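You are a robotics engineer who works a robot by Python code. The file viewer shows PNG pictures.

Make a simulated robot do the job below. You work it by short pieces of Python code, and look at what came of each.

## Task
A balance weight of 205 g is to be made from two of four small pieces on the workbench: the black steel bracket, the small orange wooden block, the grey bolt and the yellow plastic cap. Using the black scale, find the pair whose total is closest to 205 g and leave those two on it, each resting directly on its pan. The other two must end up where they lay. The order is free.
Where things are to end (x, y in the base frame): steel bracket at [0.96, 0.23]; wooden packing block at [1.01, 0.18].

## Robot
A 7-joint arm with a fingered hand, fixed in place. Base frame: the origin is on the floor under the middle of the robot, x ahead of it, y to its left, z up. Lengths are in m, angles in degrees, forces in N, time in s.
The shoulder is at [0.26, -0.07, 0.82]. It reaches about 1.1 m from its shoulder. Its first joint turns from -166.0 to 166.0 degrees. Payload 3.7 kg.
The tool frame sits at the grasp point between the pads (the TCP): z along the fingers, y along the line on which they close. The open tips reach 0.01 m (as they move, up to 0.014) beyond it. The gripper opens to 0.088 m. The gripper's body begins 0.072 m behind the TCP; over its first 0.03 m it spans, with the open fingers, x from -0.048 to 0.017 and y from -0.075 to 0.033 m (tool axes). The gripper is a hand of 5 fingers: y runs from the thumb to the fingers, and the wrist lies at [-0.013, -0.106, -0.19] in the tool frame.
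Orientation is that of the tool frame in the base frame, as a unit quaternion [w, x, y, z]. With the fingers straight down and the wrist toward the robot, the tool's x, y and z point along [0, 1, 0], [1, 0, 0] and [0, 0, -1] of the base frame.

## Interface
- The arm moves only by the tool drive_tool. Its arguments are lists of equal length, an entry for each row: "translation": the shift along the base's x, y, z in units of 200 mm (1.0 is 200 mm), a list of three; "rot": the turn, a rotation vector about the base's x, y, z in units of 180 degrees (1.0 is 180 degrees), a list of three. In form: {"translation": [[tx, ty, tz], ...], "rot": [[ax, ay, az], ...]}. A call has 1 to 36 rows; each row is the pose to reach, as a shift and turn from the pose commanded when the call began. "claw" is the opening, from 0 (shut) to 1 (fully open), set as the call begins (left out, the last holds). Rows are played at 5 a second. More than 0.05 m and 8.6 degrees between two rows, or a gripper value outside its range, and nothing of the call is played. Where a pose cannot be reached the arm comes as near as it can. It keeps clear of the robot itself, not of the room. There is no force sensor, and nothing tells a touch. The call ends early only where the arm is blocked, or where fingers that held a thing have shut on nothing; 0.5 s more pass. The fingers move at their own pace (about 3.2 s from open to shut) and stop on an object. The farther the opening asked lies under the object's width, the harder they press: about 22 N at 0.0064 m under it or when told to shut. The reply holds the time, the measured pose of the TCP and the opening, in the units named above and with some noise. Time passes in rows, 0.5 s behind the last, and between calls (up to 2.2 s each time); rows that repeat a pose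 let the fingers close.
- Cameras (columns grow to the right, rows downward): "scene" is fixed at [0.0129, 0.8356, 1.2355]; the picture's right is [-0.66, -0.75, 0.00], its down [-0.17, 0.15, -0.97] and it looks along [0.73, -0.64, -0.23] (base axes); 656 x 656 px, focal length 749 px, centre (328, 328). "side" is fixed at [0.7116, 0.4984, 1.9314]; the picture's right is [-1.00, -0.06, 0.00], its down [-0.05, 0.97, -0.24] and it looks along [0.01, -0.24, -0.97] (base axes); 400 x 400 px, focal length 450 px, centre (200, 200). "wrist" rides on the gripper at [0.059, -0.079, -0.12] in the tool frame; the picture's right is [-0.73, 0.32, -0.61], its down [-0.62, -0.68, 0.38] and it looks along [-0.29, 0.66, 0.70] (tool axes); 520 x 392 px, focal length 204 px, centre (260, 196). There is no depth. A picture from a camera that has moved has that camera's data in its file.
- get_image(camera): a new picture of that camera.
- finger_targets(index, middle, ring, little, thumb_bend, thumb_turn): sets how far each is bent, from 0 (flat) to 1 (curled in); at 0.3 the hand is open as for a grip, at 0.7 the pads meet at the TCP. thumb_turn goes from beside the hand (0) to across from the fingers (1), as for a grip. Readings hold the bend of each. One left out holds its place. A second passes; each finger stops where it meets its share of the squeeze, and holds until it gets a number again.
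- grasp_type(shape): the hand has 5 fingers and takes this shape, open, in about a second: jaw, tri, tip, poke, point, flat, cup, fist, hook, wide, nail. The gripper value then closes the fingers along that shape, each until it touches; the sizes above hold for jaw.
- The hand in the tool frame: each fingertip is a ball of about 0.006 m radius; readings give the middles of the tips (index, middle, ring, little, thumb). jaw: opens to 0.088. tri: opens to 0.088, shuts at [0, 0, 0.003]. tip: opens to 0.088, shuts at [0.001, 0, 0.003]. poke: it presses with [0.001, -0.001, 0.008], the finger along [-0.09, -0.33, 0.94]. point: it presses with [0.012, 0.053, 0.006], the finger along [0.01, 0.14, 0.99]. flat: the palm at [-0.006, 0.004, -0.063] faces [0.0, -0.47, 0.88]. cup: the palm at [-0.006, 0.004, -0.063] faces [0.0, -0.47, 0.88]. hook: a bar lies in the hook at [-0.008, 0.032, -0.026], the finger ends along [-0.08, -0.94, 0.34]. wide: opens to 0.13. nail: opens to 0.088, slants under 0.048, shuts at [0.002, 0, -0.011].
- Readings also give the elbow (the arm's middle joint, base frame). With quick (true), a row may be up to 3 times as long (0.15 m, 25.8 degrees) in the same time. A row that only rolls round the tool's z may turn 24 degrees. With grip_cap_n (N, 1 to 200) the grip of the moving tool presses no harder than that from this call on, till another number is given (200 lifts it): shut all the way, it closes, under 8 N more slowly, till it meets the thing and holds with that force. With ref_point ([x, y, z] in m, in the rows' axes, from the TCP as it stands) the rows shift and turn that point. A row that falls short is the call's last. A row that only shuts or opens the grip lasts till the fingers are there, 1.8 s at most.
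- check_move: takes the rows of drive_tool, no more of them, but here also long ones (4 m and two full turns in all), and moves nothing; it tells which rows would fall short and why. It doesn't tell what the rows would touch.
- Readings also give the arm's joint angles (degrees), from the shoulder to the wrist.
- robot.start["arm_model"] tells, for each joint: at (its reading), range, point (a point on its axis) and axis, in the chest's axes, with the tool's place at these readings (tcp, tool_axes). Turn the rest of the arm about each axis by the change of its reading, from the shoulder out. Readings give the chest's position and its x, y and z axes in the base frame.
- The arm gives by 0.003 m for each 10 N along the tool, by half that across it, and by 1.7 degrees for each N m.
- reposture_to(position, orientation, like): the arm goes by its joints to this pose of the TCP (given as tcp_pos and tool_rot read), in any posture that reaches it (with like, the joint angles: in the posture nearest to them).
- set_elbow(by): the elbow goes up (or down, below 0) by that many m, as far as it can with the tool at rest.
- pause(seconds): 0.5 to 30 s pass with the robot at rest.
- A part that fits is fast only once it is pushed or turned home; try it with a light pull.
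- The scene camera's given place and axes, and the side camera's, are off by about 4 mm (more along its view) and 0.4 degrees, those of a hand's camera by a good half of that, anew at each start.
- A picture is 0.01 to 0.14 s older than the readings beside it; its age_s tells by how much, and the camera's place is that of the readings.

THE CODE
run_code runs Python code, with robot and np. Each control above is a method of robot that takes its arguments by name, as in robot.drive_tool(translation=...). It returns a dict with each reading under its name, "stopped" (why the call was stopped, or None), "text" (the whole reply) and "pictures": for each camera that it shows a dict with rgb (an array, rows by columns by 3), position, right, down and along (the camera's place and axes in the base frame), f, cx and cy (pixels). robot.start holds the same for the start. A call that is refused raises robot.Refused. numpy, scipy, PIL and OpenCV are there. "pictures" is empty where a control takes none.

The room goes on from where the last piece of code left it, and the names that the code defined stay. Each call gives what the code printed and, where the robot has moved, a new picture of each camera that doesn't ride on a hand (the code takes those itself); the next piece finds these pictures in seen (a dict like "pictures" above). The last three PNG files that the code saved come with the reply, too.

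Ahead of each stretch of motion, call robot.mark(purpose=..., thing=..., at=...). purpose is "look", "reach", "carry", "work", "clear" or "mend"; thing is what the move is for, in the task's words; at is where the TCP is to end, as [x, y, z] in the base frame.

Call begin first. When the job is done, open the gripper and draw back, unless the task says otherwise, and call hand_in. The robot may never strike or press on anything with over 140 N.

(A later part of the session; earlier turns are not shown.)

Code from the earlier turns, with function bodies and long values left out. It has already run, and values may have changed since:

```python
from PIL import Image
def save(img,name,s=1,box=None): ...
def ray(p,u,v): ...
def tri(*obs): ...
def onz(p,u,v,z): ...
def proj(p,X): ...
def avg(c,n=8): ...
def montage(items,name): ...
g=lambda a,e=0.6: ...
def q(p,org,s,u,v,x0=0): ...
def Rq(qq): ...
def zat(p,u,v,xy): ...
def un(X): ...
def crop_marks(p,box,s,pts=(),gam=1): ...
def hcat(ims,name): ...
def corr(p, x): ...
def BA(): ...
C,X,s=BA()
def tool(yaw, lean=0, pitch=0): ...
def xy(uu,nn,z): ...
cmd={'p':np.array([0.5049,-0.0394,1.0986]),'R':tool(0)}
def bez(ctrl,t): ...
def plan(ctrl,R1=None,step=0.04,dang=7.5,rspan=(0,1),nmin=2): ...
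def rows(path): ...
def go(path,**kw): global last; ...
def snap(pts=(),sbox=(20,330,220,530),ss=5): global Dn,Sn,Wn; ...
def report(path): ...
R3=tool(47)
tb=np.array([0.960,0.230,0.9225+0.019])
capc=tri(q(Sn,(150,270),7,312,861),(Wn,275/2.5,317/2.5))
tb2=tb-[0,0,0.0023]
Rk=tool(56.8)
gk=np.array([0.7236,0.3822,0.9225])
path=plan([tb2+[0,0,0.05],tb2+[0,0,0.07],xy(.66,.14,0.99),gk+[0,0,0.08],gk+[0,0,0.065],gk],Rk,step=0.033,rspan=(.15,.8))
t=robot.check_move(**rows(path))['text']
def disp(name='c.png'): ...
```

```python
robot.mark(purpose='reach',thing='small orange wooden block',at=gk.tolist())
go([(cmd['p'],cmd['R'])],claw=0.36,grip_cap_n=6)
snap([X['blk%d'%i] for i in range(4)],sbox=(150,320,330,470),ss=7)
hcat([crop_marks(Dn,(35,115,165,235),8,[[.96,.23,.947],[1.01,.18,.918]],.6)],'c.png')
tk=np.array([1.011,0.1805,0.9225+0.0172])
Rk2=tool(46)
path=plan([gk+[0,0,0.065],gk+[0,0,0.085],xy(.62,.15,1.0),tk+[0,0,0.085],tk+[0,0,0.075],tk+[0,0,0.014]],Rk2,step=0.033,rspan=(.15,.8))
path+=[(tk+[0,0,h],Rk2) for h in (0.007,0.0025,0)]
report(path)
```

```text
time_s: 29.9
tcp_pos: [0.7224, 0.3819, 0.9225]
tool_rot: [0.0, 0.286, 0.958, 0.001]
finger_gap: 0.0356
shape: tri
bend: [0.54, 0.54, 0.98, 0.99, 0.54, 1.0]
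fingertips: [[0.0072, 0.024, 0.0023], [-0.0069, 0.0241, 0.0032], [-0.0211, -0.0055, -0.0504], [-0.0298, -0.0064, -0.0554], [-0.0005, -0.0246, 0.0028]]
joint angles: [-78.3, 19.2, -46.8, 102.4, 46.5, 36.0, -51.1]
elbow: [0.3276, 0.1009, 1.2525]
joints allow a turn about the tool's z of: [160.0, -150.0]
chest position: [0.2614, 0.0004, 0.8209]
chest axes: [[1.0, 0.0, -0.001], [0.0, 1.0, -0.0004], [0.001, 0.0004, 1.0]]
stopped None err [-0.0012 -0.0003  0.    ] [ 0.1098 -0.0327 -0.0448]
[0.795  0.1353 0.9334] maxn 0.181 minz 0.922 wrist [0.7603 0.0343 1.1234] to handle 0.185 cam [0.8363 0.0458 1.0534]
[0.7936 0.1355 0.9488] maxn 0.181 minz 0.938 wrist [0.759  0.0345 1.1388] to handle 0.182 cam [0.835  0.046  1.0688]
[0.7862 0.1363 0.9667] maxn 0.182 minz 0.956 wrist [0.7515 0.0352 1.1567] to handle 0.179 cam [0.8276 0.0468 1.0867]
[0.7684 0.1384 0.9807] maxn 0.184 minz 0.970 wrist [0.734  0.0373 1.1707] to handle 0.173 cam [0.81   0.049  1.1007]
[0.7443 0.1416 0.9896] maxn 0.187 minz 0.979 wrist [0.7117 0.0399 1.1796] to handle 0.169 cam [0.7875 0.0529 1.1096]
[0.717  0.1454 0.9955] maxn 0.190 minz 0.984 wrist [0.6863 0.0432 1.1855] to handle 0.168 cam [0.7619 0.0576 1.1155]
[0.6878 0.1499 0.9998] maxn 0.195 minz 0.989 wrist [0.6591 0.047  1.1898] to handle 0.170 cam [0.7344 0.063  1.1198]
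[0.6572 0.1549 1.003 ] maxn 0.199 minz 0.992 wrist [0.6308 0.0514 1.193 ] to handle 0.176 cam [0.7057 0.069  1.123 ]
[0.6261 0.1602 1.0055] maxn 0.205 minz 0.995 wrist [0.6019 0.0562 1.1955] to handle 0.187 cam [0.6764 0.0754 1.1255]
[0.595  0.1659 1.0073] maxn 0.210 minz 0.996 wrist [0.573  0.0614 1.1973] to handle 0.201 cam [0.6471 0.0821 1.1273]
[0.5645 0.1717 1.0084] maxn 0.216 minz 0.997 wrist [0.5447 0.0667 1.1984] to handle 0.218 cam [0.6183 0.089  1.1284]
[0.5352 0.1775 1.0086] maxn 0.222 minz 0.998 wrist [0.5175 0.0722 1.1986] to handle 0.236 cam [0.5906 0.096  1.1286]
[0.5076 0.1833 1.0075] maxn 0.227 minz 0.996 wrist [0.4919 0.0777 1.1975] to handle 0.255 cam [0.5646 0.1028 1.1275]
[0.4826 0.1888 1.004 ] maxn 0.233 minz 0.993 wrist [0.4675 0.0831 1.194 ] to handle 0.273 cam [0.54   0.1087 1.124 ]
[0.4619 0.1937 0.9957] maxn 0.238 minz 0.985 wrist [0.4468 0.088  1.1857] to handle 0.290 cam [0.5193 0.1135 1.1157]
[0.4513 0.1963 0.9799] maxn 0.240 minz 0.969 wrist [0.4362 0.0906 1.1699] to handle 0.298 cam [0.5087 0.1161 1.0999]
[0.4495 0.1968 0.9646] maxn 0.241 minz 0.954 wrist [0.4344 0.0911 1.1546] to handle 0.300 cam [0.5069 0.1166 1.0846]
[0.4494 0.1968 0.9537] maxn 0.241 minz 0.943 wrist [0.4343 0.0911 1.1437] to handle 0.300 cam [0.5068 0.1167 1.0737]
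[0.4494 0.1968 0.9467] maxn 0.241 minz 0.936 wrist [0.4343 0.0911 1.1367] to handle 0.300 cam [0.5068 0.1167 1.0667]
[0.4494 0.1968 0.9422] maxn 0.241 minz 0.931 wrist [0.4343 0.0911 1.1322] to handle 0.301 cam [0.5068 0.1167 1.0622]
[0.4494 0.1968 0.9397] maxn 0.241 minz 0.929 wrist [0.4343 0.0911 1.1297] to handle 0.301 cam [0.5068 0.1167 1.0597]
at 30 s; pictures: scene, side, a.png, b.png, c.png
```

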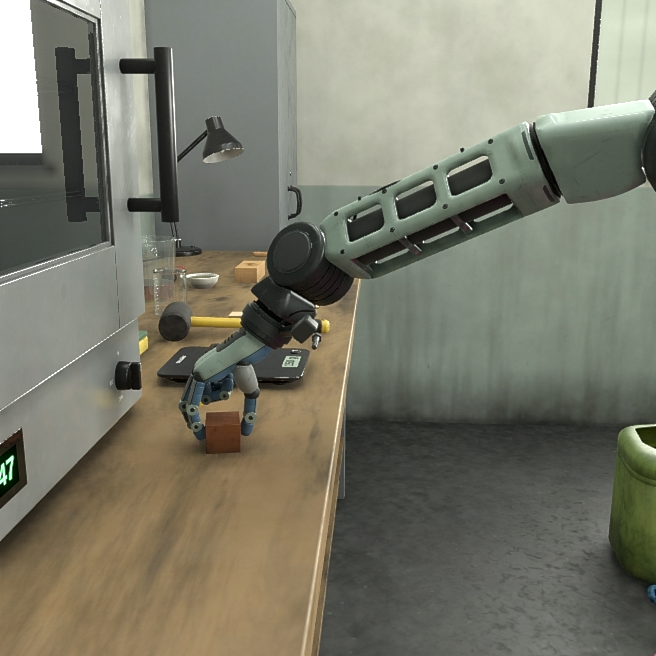

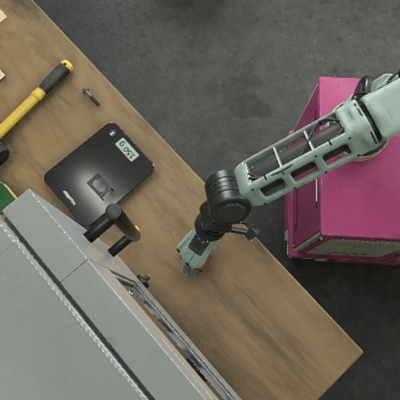

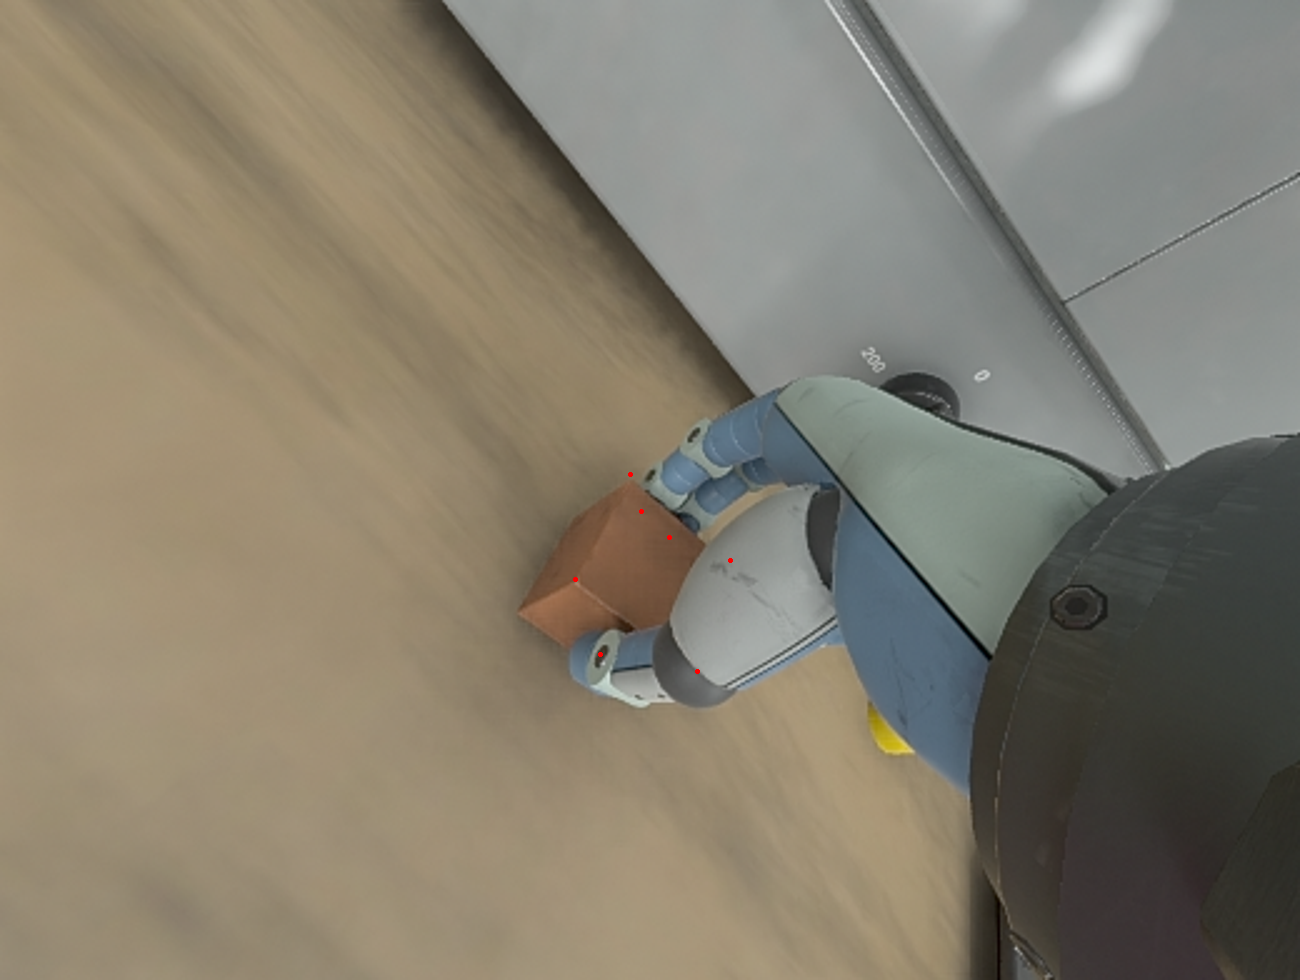

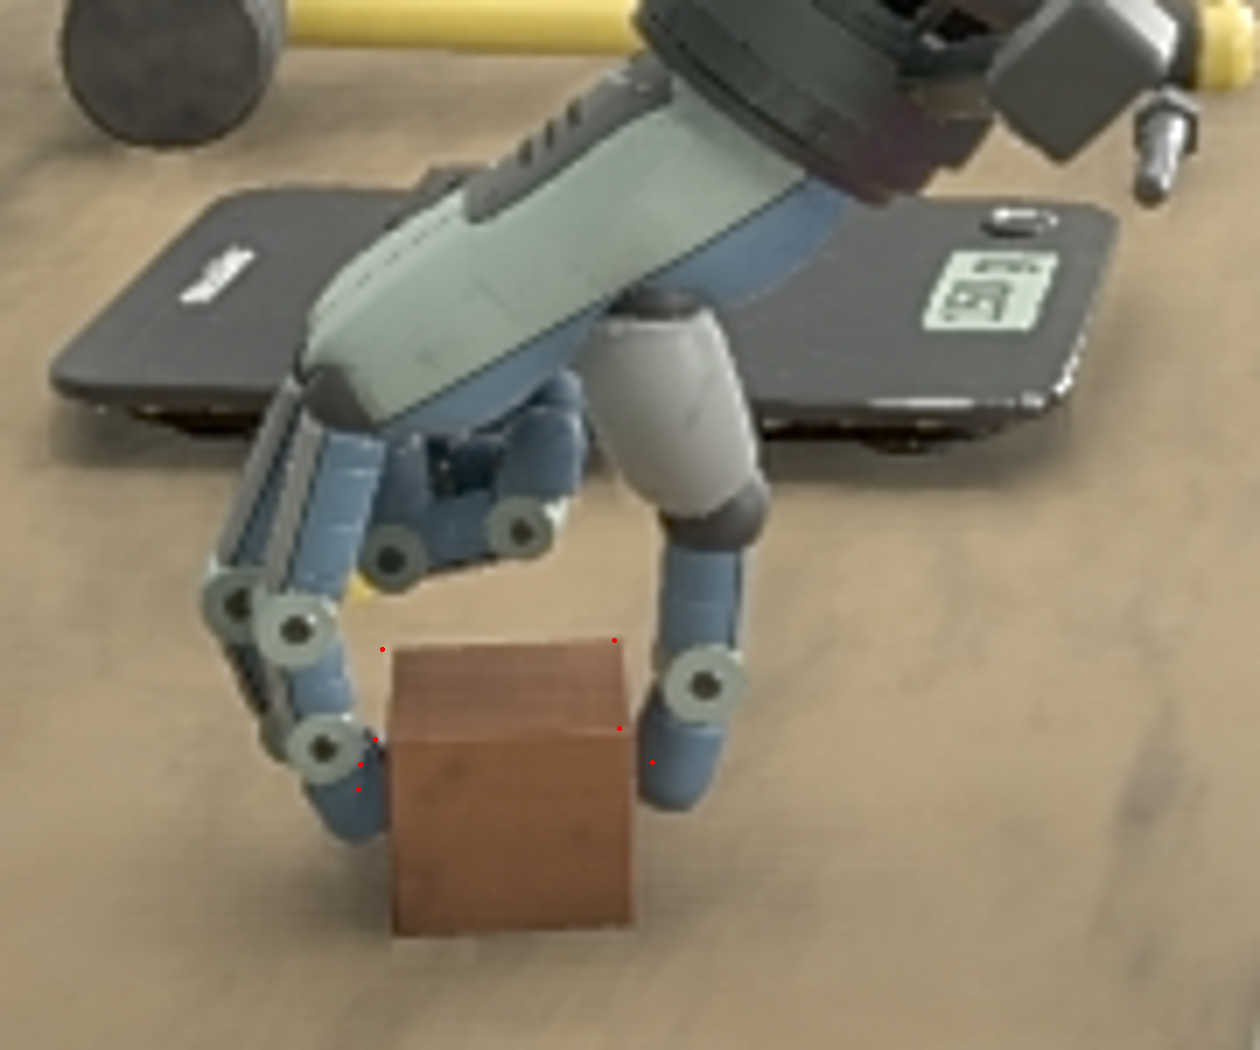

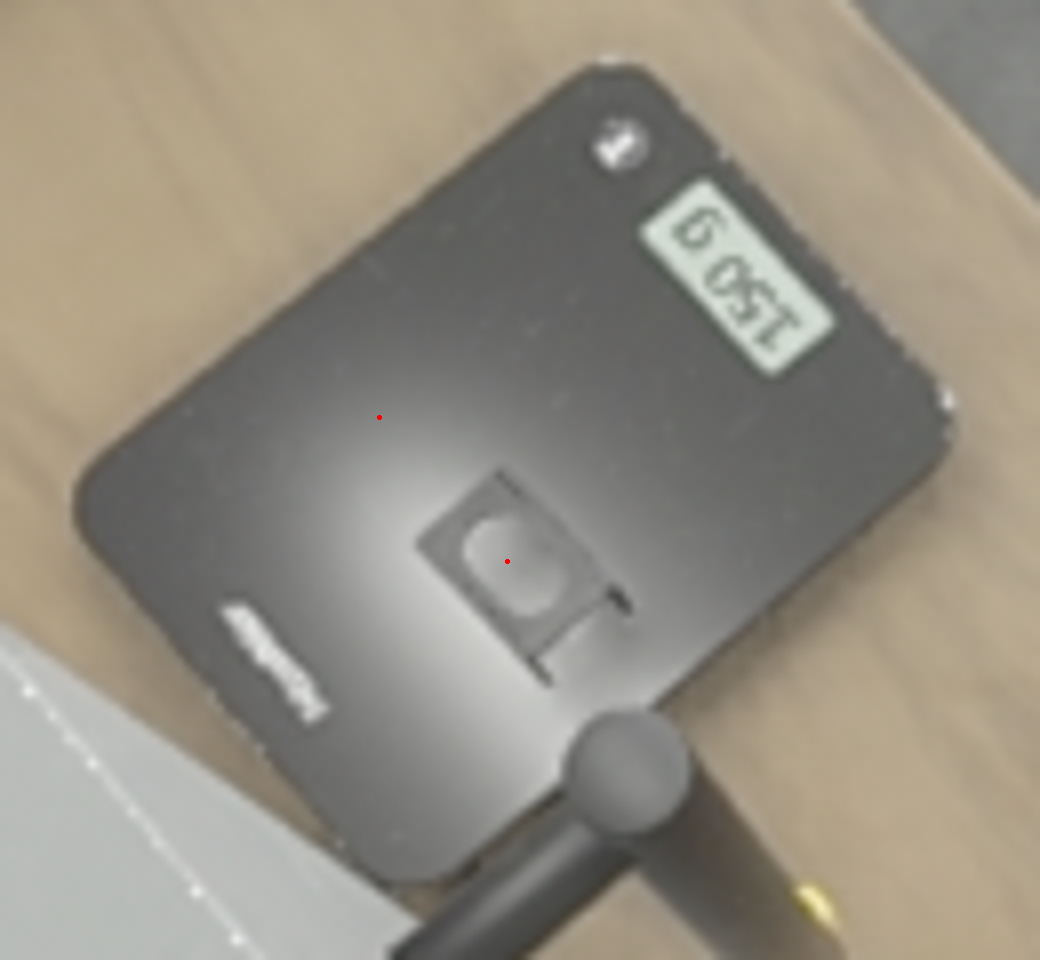

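```python
t=robot.check_move(**rows(path))['text'];print(t)
if t.startswith('every row'):
    robot.mark(purpose='carry',thing='small orange wooden block',at=tk.tolist())
    go(path)
    snap(sbox=(150,270,330,410),ss=7);disp()
```

```text
every row is in reach
fingertips at the last pose, as now bent (base frame): [[1.021, 0.202, 0.937], [1.031, 0.193, 0.937], [1.021, 0.161, 0.99], [1.027, 0.155, 0.995], [0.992, 0.162, 0.937]]
time_s: 34.4
tcp_pos: [1.0091, 0.1809, 0.94]
tool_rot: [0.0, 0.376, 0.926, 0.002]
finger_gap: 0.0355
shape: tri
bend: [0.54, 0.54, 1.0, 1.0, 0.54, 1.0]
fingertips: [[0.0071, 0.0231, 0.003], [-0.0072, 0.0244, 0.0029], [-0.0204, -0.0039, -0.0553], [-0.0311, -0.0035, -0.06], [-0.0009, -0.0245, 0.0017]]
joint angles: [-37.9, 39.3, -44.2, 70.1, 59.2, 58.9, -61.3]
elbow: [0.5297, 0.1059, 1.1637]
joints allow a turn about the tool's z of: [140.0, -70.0]
chest position: [0.2617, 0.0003, 0.8208]
chest axes: [[1.0, 0.0, -0.0013], [0.0, 1.0, -0.0002], [0.0013, 0.0002, 1.0]]
stopped None err [-0.0019  0.0004  0.0003] [ 0.2126 -0.0859 -0.199 ]
at 34 s; pictures: scene, side, a.png, b.png, c.png
```

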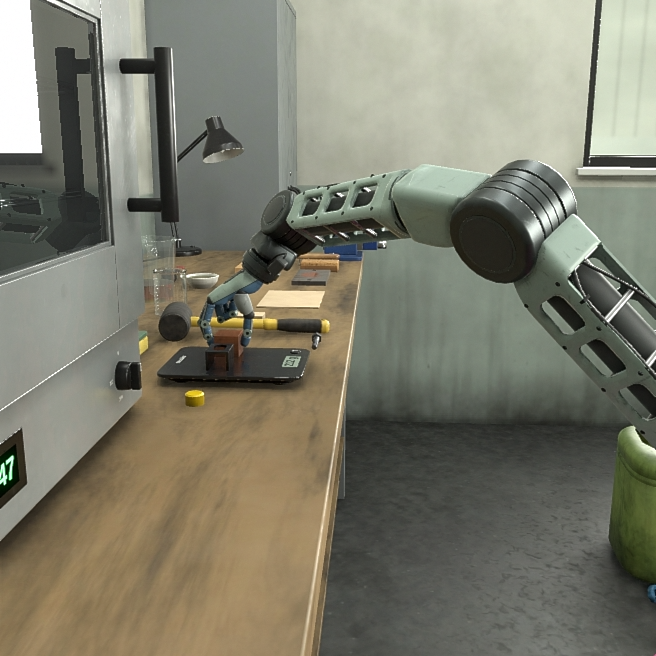

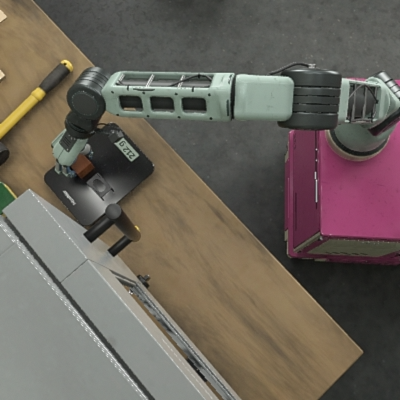

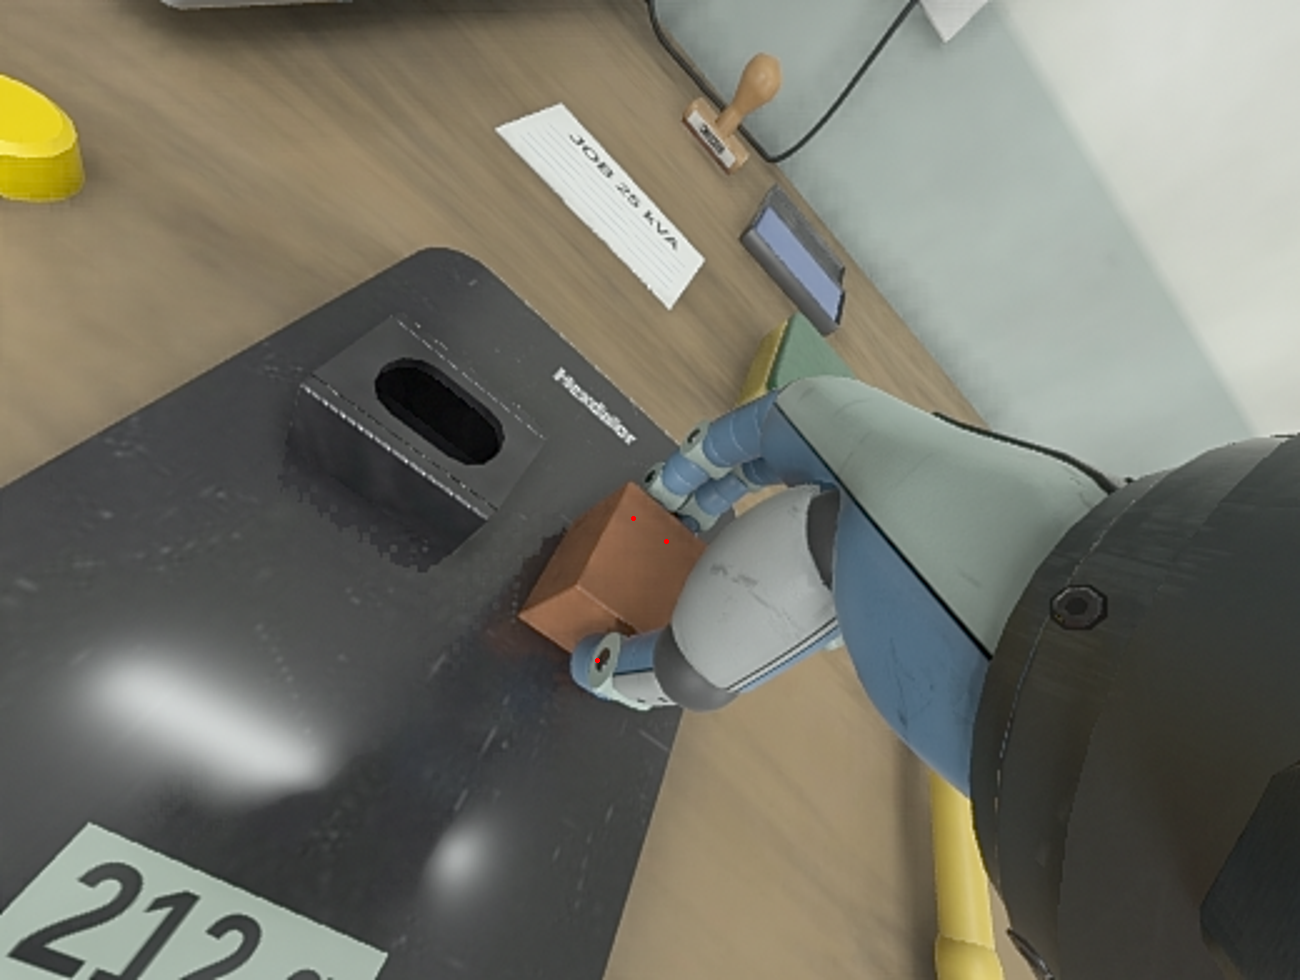

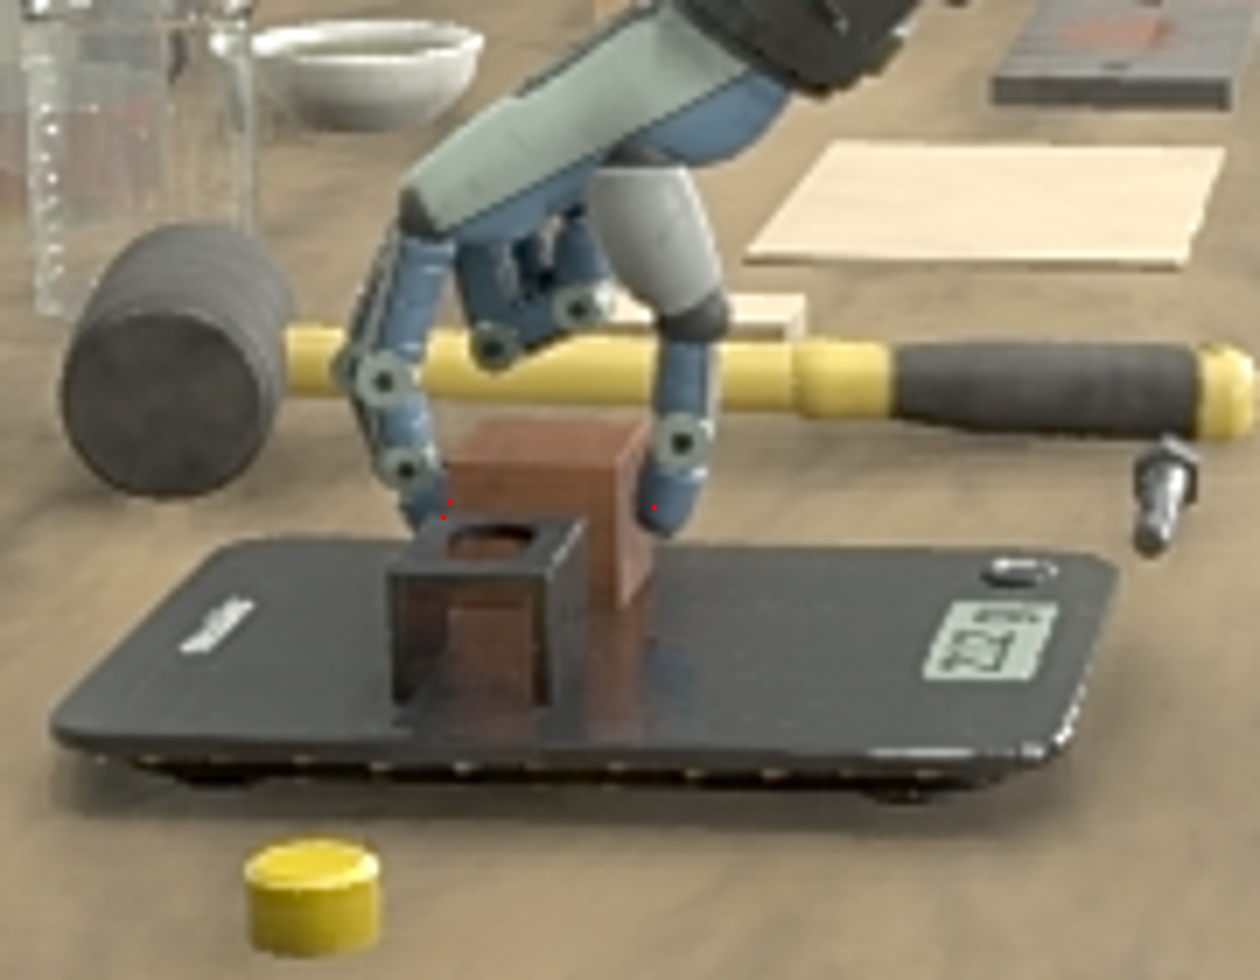

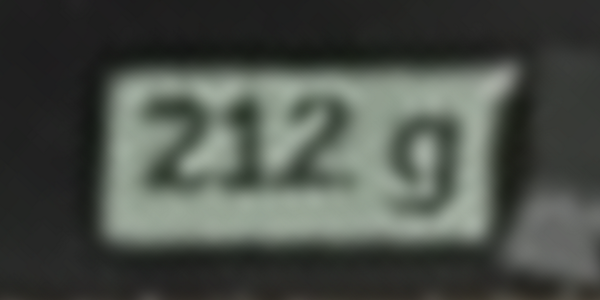

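```python
robot.mark(purpose='clear',thing='small orange wooden block',at=tk.tolist())
go([(cmd['p'],cmd['R'])],claw=0.66)
snap(sbox=(150,270,330,410),ss=7);disp()
```

```text
time_s: 35.9
tcp_pos: [1.009, 0.1811, 0.9399]
tool_rot: [-0.001, 0.376, 0.926, 0.003]
finger_gap: 0.057
shape: tri
bend: [0.44, 0.44, 0.96, 0.97, 0.44, 0.99]
fingertips: [[0.0072, 0.0353, 0.0031], [-0.0077, 0.035, 0.0029], [-0.0208, -0.0058, -0.047], [-0.0302, -0.0074, -0.0527], [-0.0005, -0.0368, 0.0032]]
joint angles: [-37.9, 39.3, -44.2, 70.1, 59.2, 58.9, -61.3]
elbow: [0.5297, 0.1059, 1.1637]
joints allow a turn about the tool's z of: [140.0, -70.0]
chest position: [0.2617, 0.0003, 0.8208]
chest axes: [[1.0, 0.0, -0.0013], [0.0, 1.0, -0.0002], [0.0013, 0.0002, 1.0]]
stopped None err [-0.002   0.0006  0.0002] [ 0.3619 -0.0225 -0.199 ]
at 36 s; pictures: scene, side, a.png, b.png, c.png
```

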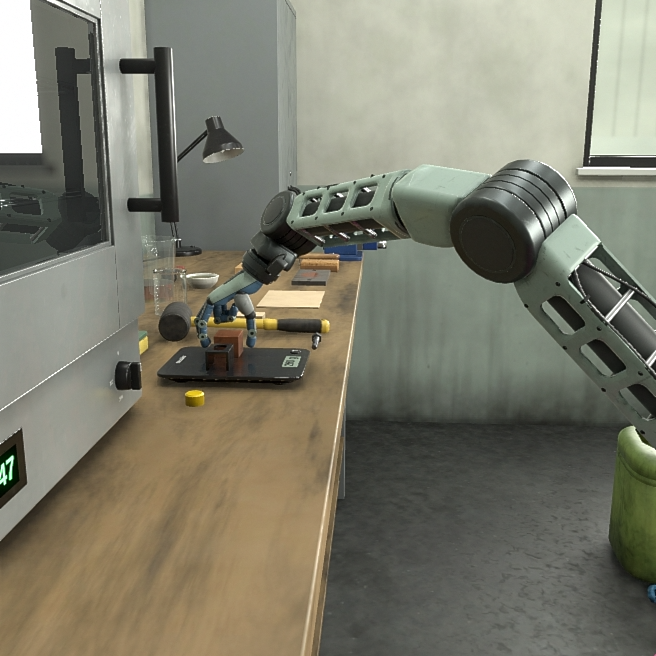

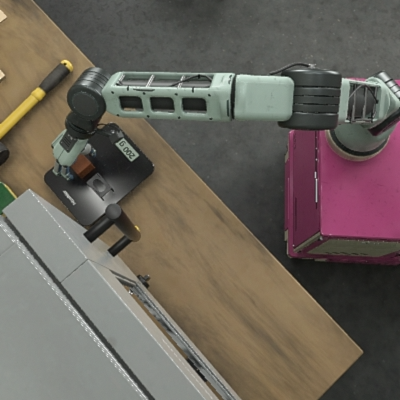

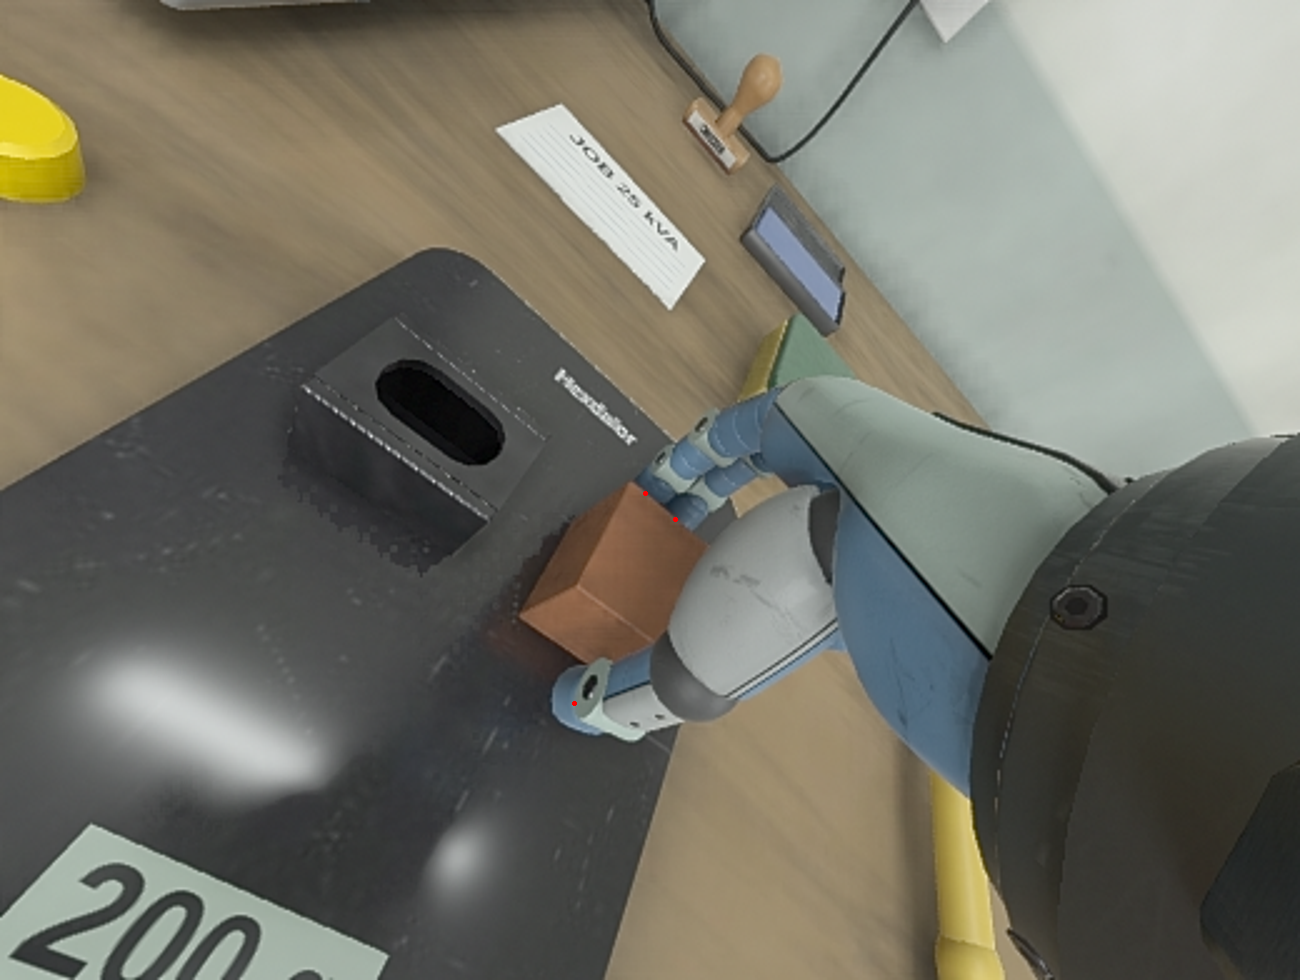

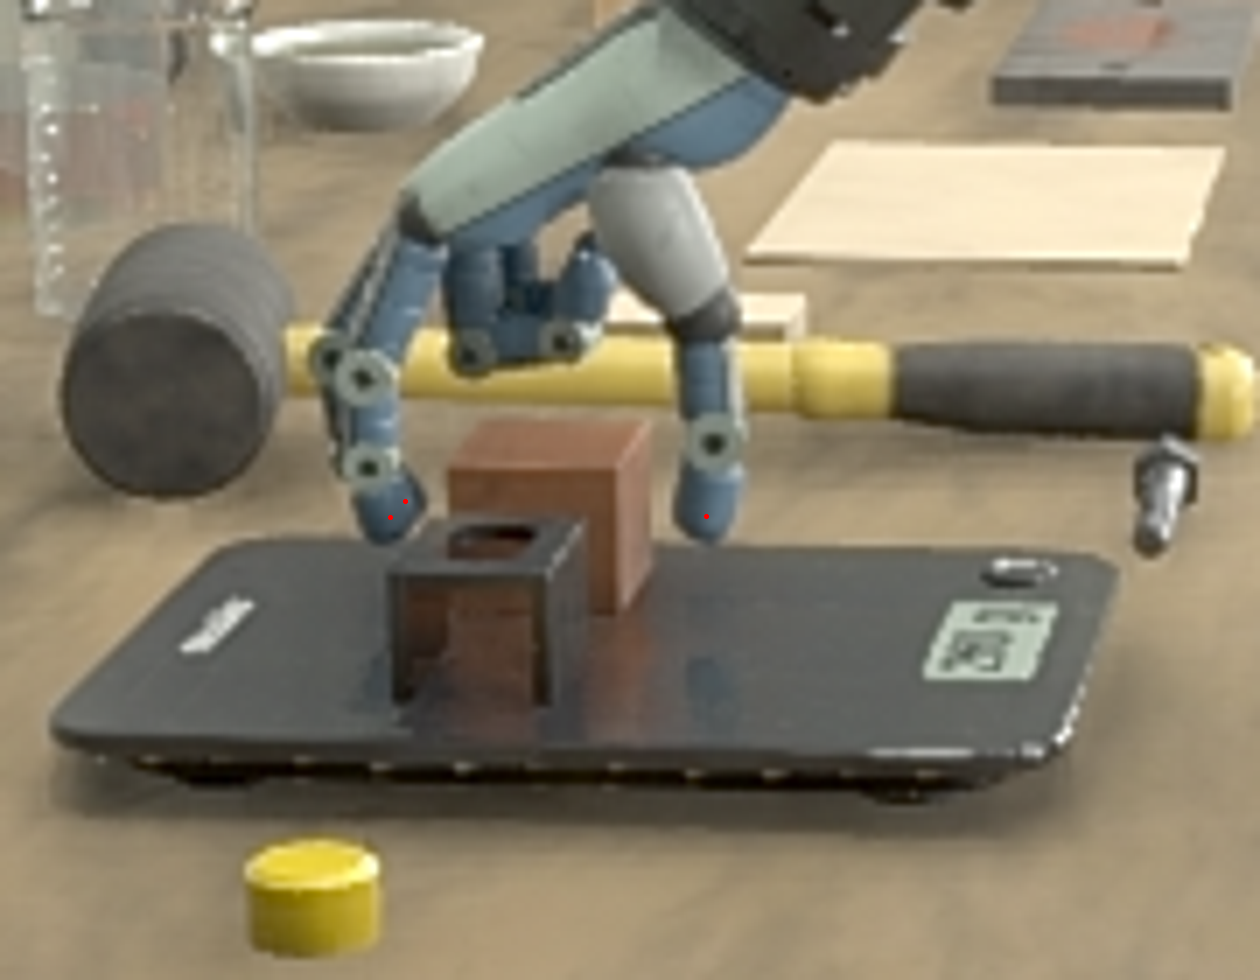

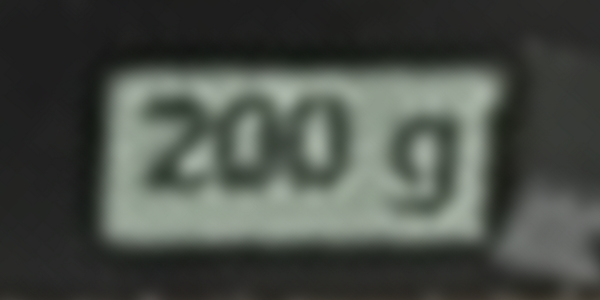

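```python
bt,bh=X['bolt_tip'],X['bolt_head'];bd=(bh-bt);bd[2]=0;bd/=np.linalg.norm(bd)
gbo=bt+0.030*bd;gbo[2]=0.9103
Rbo=tool(45)
hv=gbo+[0,0,0.028]
p0=cmd['p']
path=plan([p0+[0,0,0.06],p0+[0,0,0.075],hv+[0,0,0.07],hv+[0,0,0.04],hv],Rbo,step=0.033)
report(path)
t=robot.check_move(**rows(path))['text'];print(t)
if t.startswith('every row'):
    robot.mark(purpose='reach',thing='grey bolt',at=gbo.tolist())
    go(path)
    snap([bt,bh],sbox=(260,270,370,380),ss=10);disp()
```

```text
[0.4493 0.1967 0.952 ] maxn 0.241 minz 0.941 wrist [0.4342 0.091  1.142 ] to handle 0.300 cam [0.5067 0.1166 1.072 ]
[0.4471 0.1947 0.9708] maxn 0.239 minz 0.960 wrist [0.4322 0.0889 1.1608] to handle 0.303 cam [0.5047 0.1146 1.0908]
[0.4361 0.184  0.9892] maxn 0.228 minz 0.978 wrist [0.4214 0.0782 1.1792] to handle 0.317 cam [0.4938 0.104  1.1092]
[0.4169 0.1654 0.9981] maxn 0.210 minz 0.987 wrist [0.4024 0.0596 1.1881] to handle 0.342 cam [0.4748 0.0856 1.1181]
[0.395  0.1443 1.0006] maxn 0.188 minz 0.990 wrist [0.3807 0.0384 1.1906] to handle 0.371 cam [0.453  0.0645 1.1206]
[0.3725 0.1225 0.9988] maxn 0.167 minz 0.988 wrist [0.3584 0.0166 1.1888] to handle 0.401 cam [0.4307 0.0429 1.1188]
[0.3508 0.1016 0.9933] maxn 0.146 minz 0.982 wrist [ 0.337  -0.0043  1.1833] to handle 0.430 cam [0.4092 0.0221 1.1133]
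[0.3318 0.0832 0.9837] maxn 0.127 minz 0.973 wrist [ 0.3181 -0.0228  1.1737] to handle 0.455 cam [0.3903 0.0038 1.1037]
[0.3182 0.0701 0.9684] maxn 0.114 minz 0.957 wrist [ 0.3047 -0.0359  1.1584] to handle 0.473 cam [ 0.3769 -0.0092  1.0884]
[0.3137 0.0657 0.9505] maxn 0.110 minz 0.940 wrist [ 0.3003 -0.0403  1.1405] to handle 0.480 cam [ 0.3724 -0.0135  1.0705]
[0.3134 0.0654 0.9383] maxn 0.109 minz 0.927 wrist [ 0.3001 -0.0406  1.1283] to handle 0.481 cam [ 0.3722 -0.0138  1.0583]
every row is in reach
fingertips at the last pose, as now bent (base frame): [[1.032, 0.021, 0.935], [1.042, 0.011, 0.935], [1.023, -0.028, 0.985], [1.03, -0.036, 0.991], [0.987, -0.034, 0.936]]
time_s: 38.8
tcp_pos: [1.014, -0.0097, 0.9391]
tool_rot: [-0.002, 0.383, 0.924, -0.001]
finger_gap: 0.0571
shape: tri
bend: [0.44, 0.44, 0.95, 0.96, 0.44, 0.99]
fingertips: [[0.0072, 0.0353, 0.0031], [-0.0077, 0.035, 0.0029], [-0.0208, -0.0058, -0.047], [-0.0315, -0.0069, -0.0518], [-0.0005, -0.0368, 0.0032]]
joint angles: [-23.9, 37.1, -44.4, 74.0, 61.8, 65.8, -75.6]
elbow: [0.5495, 0.0261, 1.173]
joints allow a turn about the tool's z of: [160.0, -70.0]
chest position: [0.2606, 0.0003, 0.8191]
chest axes: [[1.0, -0.0001, -0.0013], [0.0001, 1.0, 0.0001], [0.0013, -0.0001, 1.0]]
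stopped None err [ 0.0002 -0.0011  0.0008] [-0.0182  0.2555 -0.0282]
at 39 s; pictures: scene, side, a.png, b.png, c.png
```

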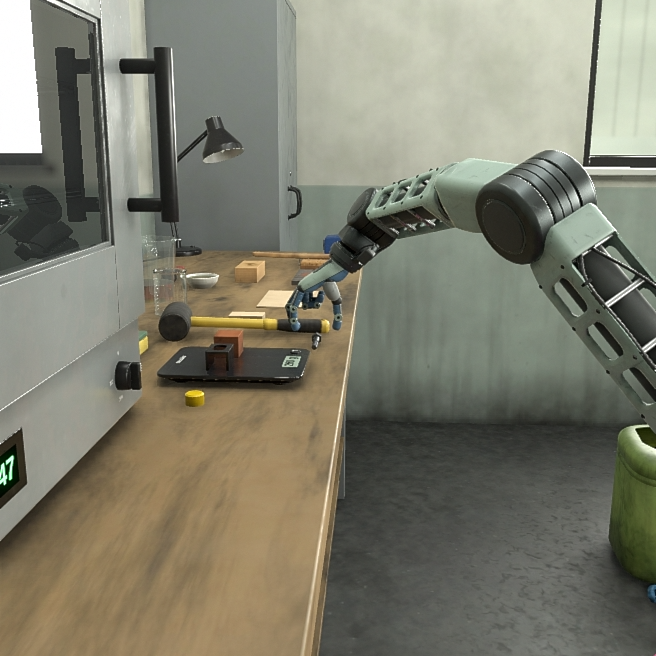

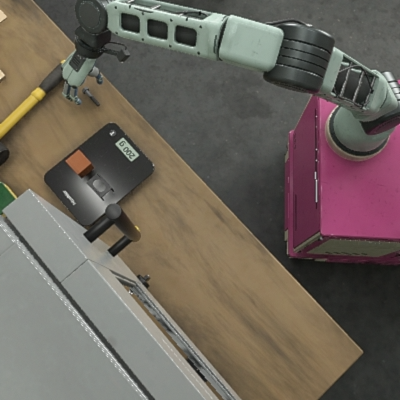

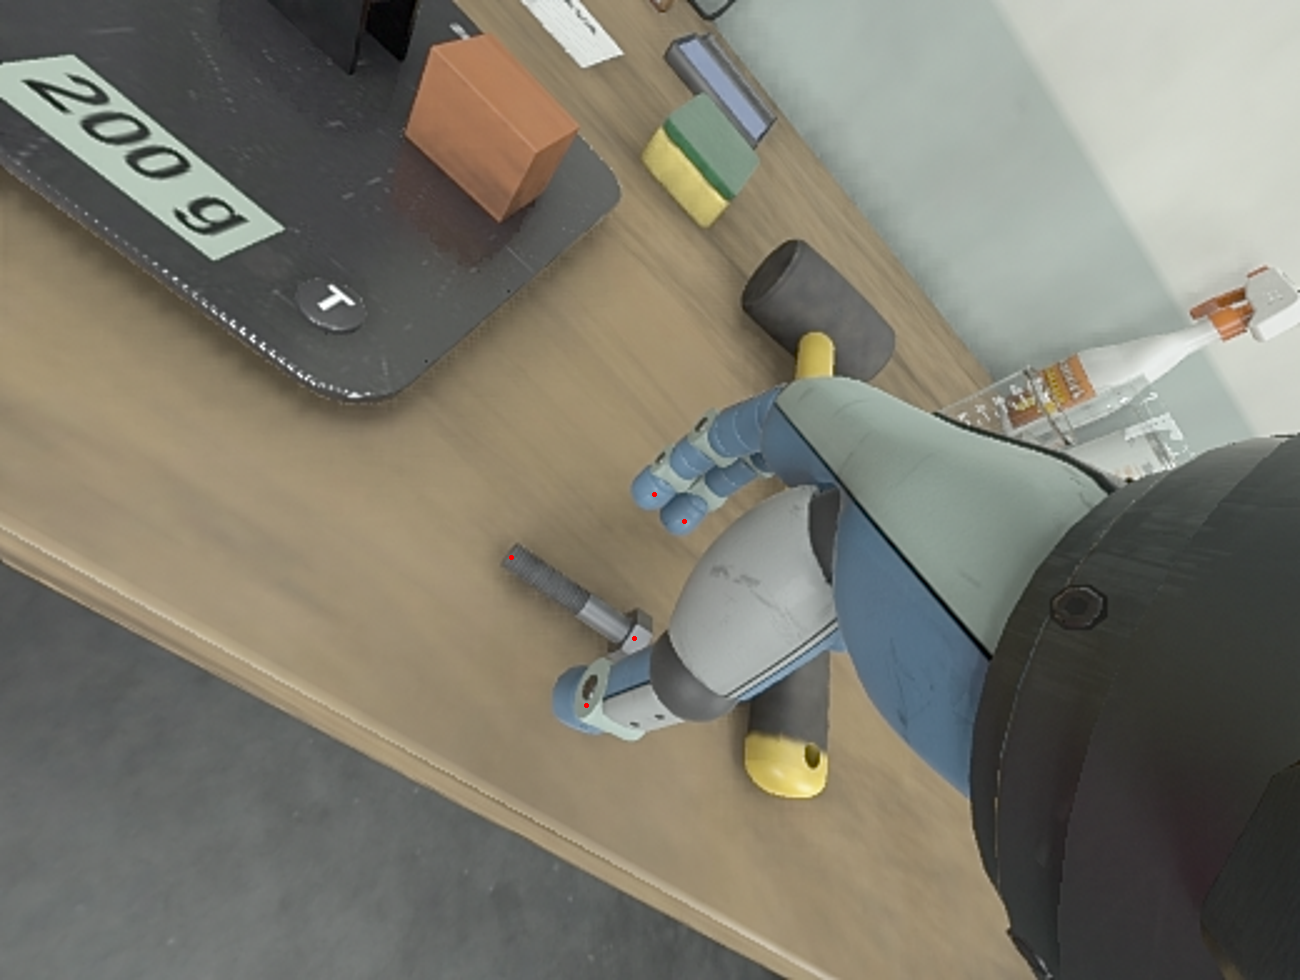

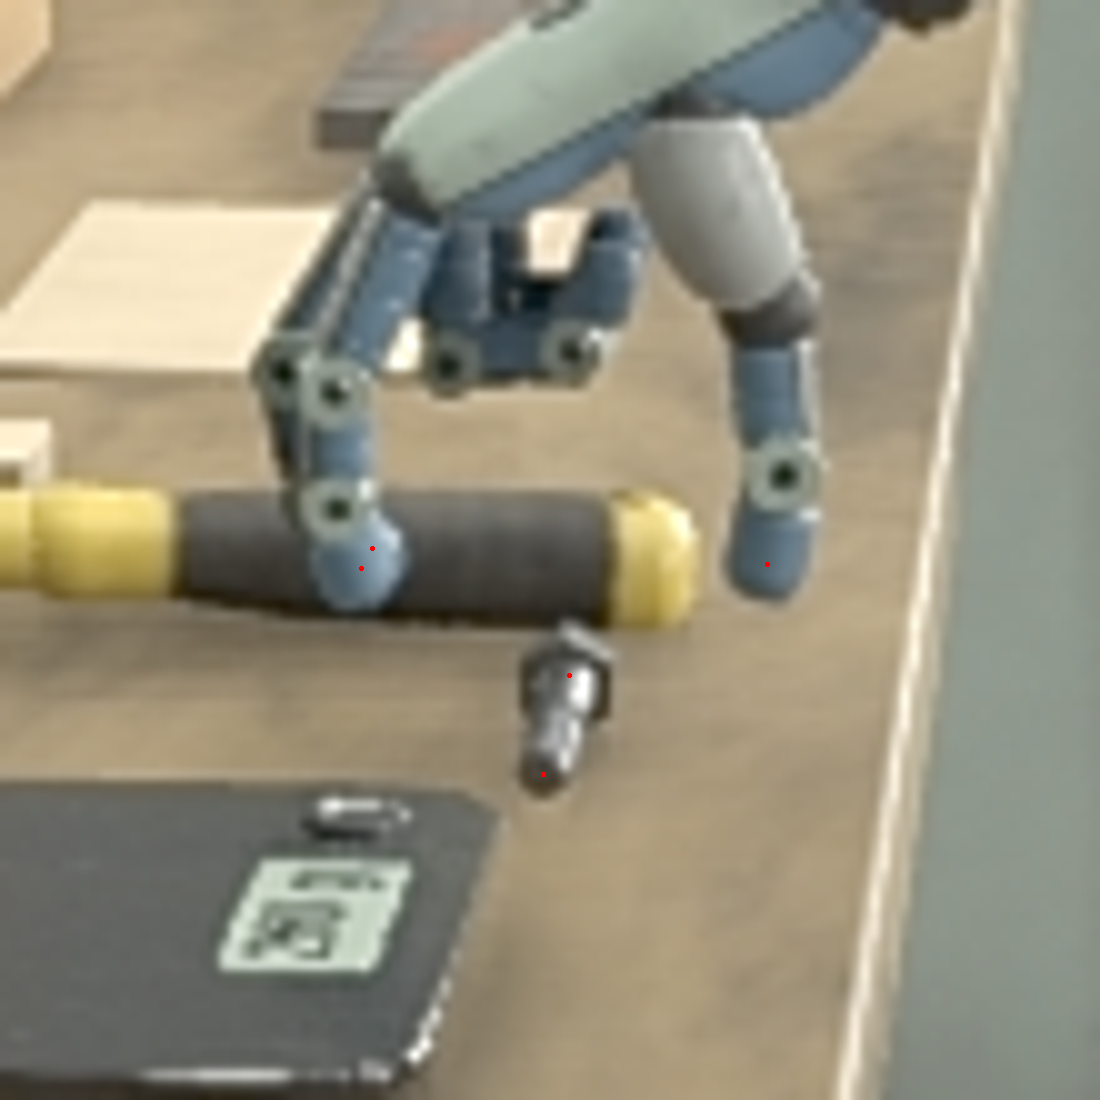

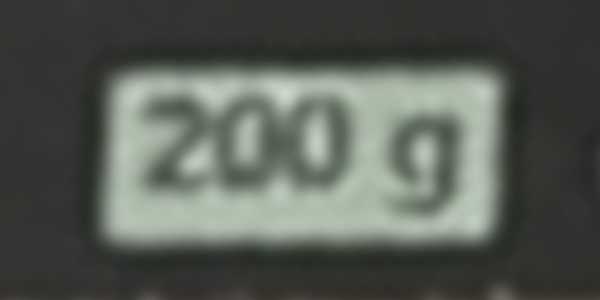

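```python
W3=Wn
gbo=bt+0.029*bd;gbo[2]=0.9098
robot.mark(purpose='reach',thing='grey bolt',at=gbo.tolist())
go(plan([gbo],step=0.007),claw=0.24)
snap([bt,bh],sbox=(260,270,370,380),ss=10)
```

```text
time_s: 40.9
tcp_pos: [1.012, -0.0091, 0.909]
tool_rot: [-0.002, 0.385, 0.923, 0.0]
finger_gap: 0.0224
shape: tri
bend: [0.61, 0.61, 0.95, 0.96, 0.6, 1.0]
fingertips: [[0.0064, 0.016, 0.0031], [-0.0073, 0.0174, 0.0029], [-0.0209, -0.0056, -0.0467], [-0.0315, -0.0069, -0.0518], [-0.0003, -0.0167, 0.0026]]
joint angles: [-24.4, 37.9, -44.2, 77.0, 63.7, 63.6, -78.5]
elbow: [0.5537, 0.0326, 1.1694]
joints allow a turn about the tool's z of: [160.0, -80.0]
chest position: [0.2606, 0.0003, 0.8191]
chest axes: [[1.0, 0.0, -0.0013], [0.0, 1.0, 0.0001], [0.0013, -0.0001, 1.0]]
stopped None err [-0.0011 -0.0012 -0.0008] [ 0.0877  0.2117 -0.2838]
at 41 s; pictures: scene, side, a.png, b.png
```

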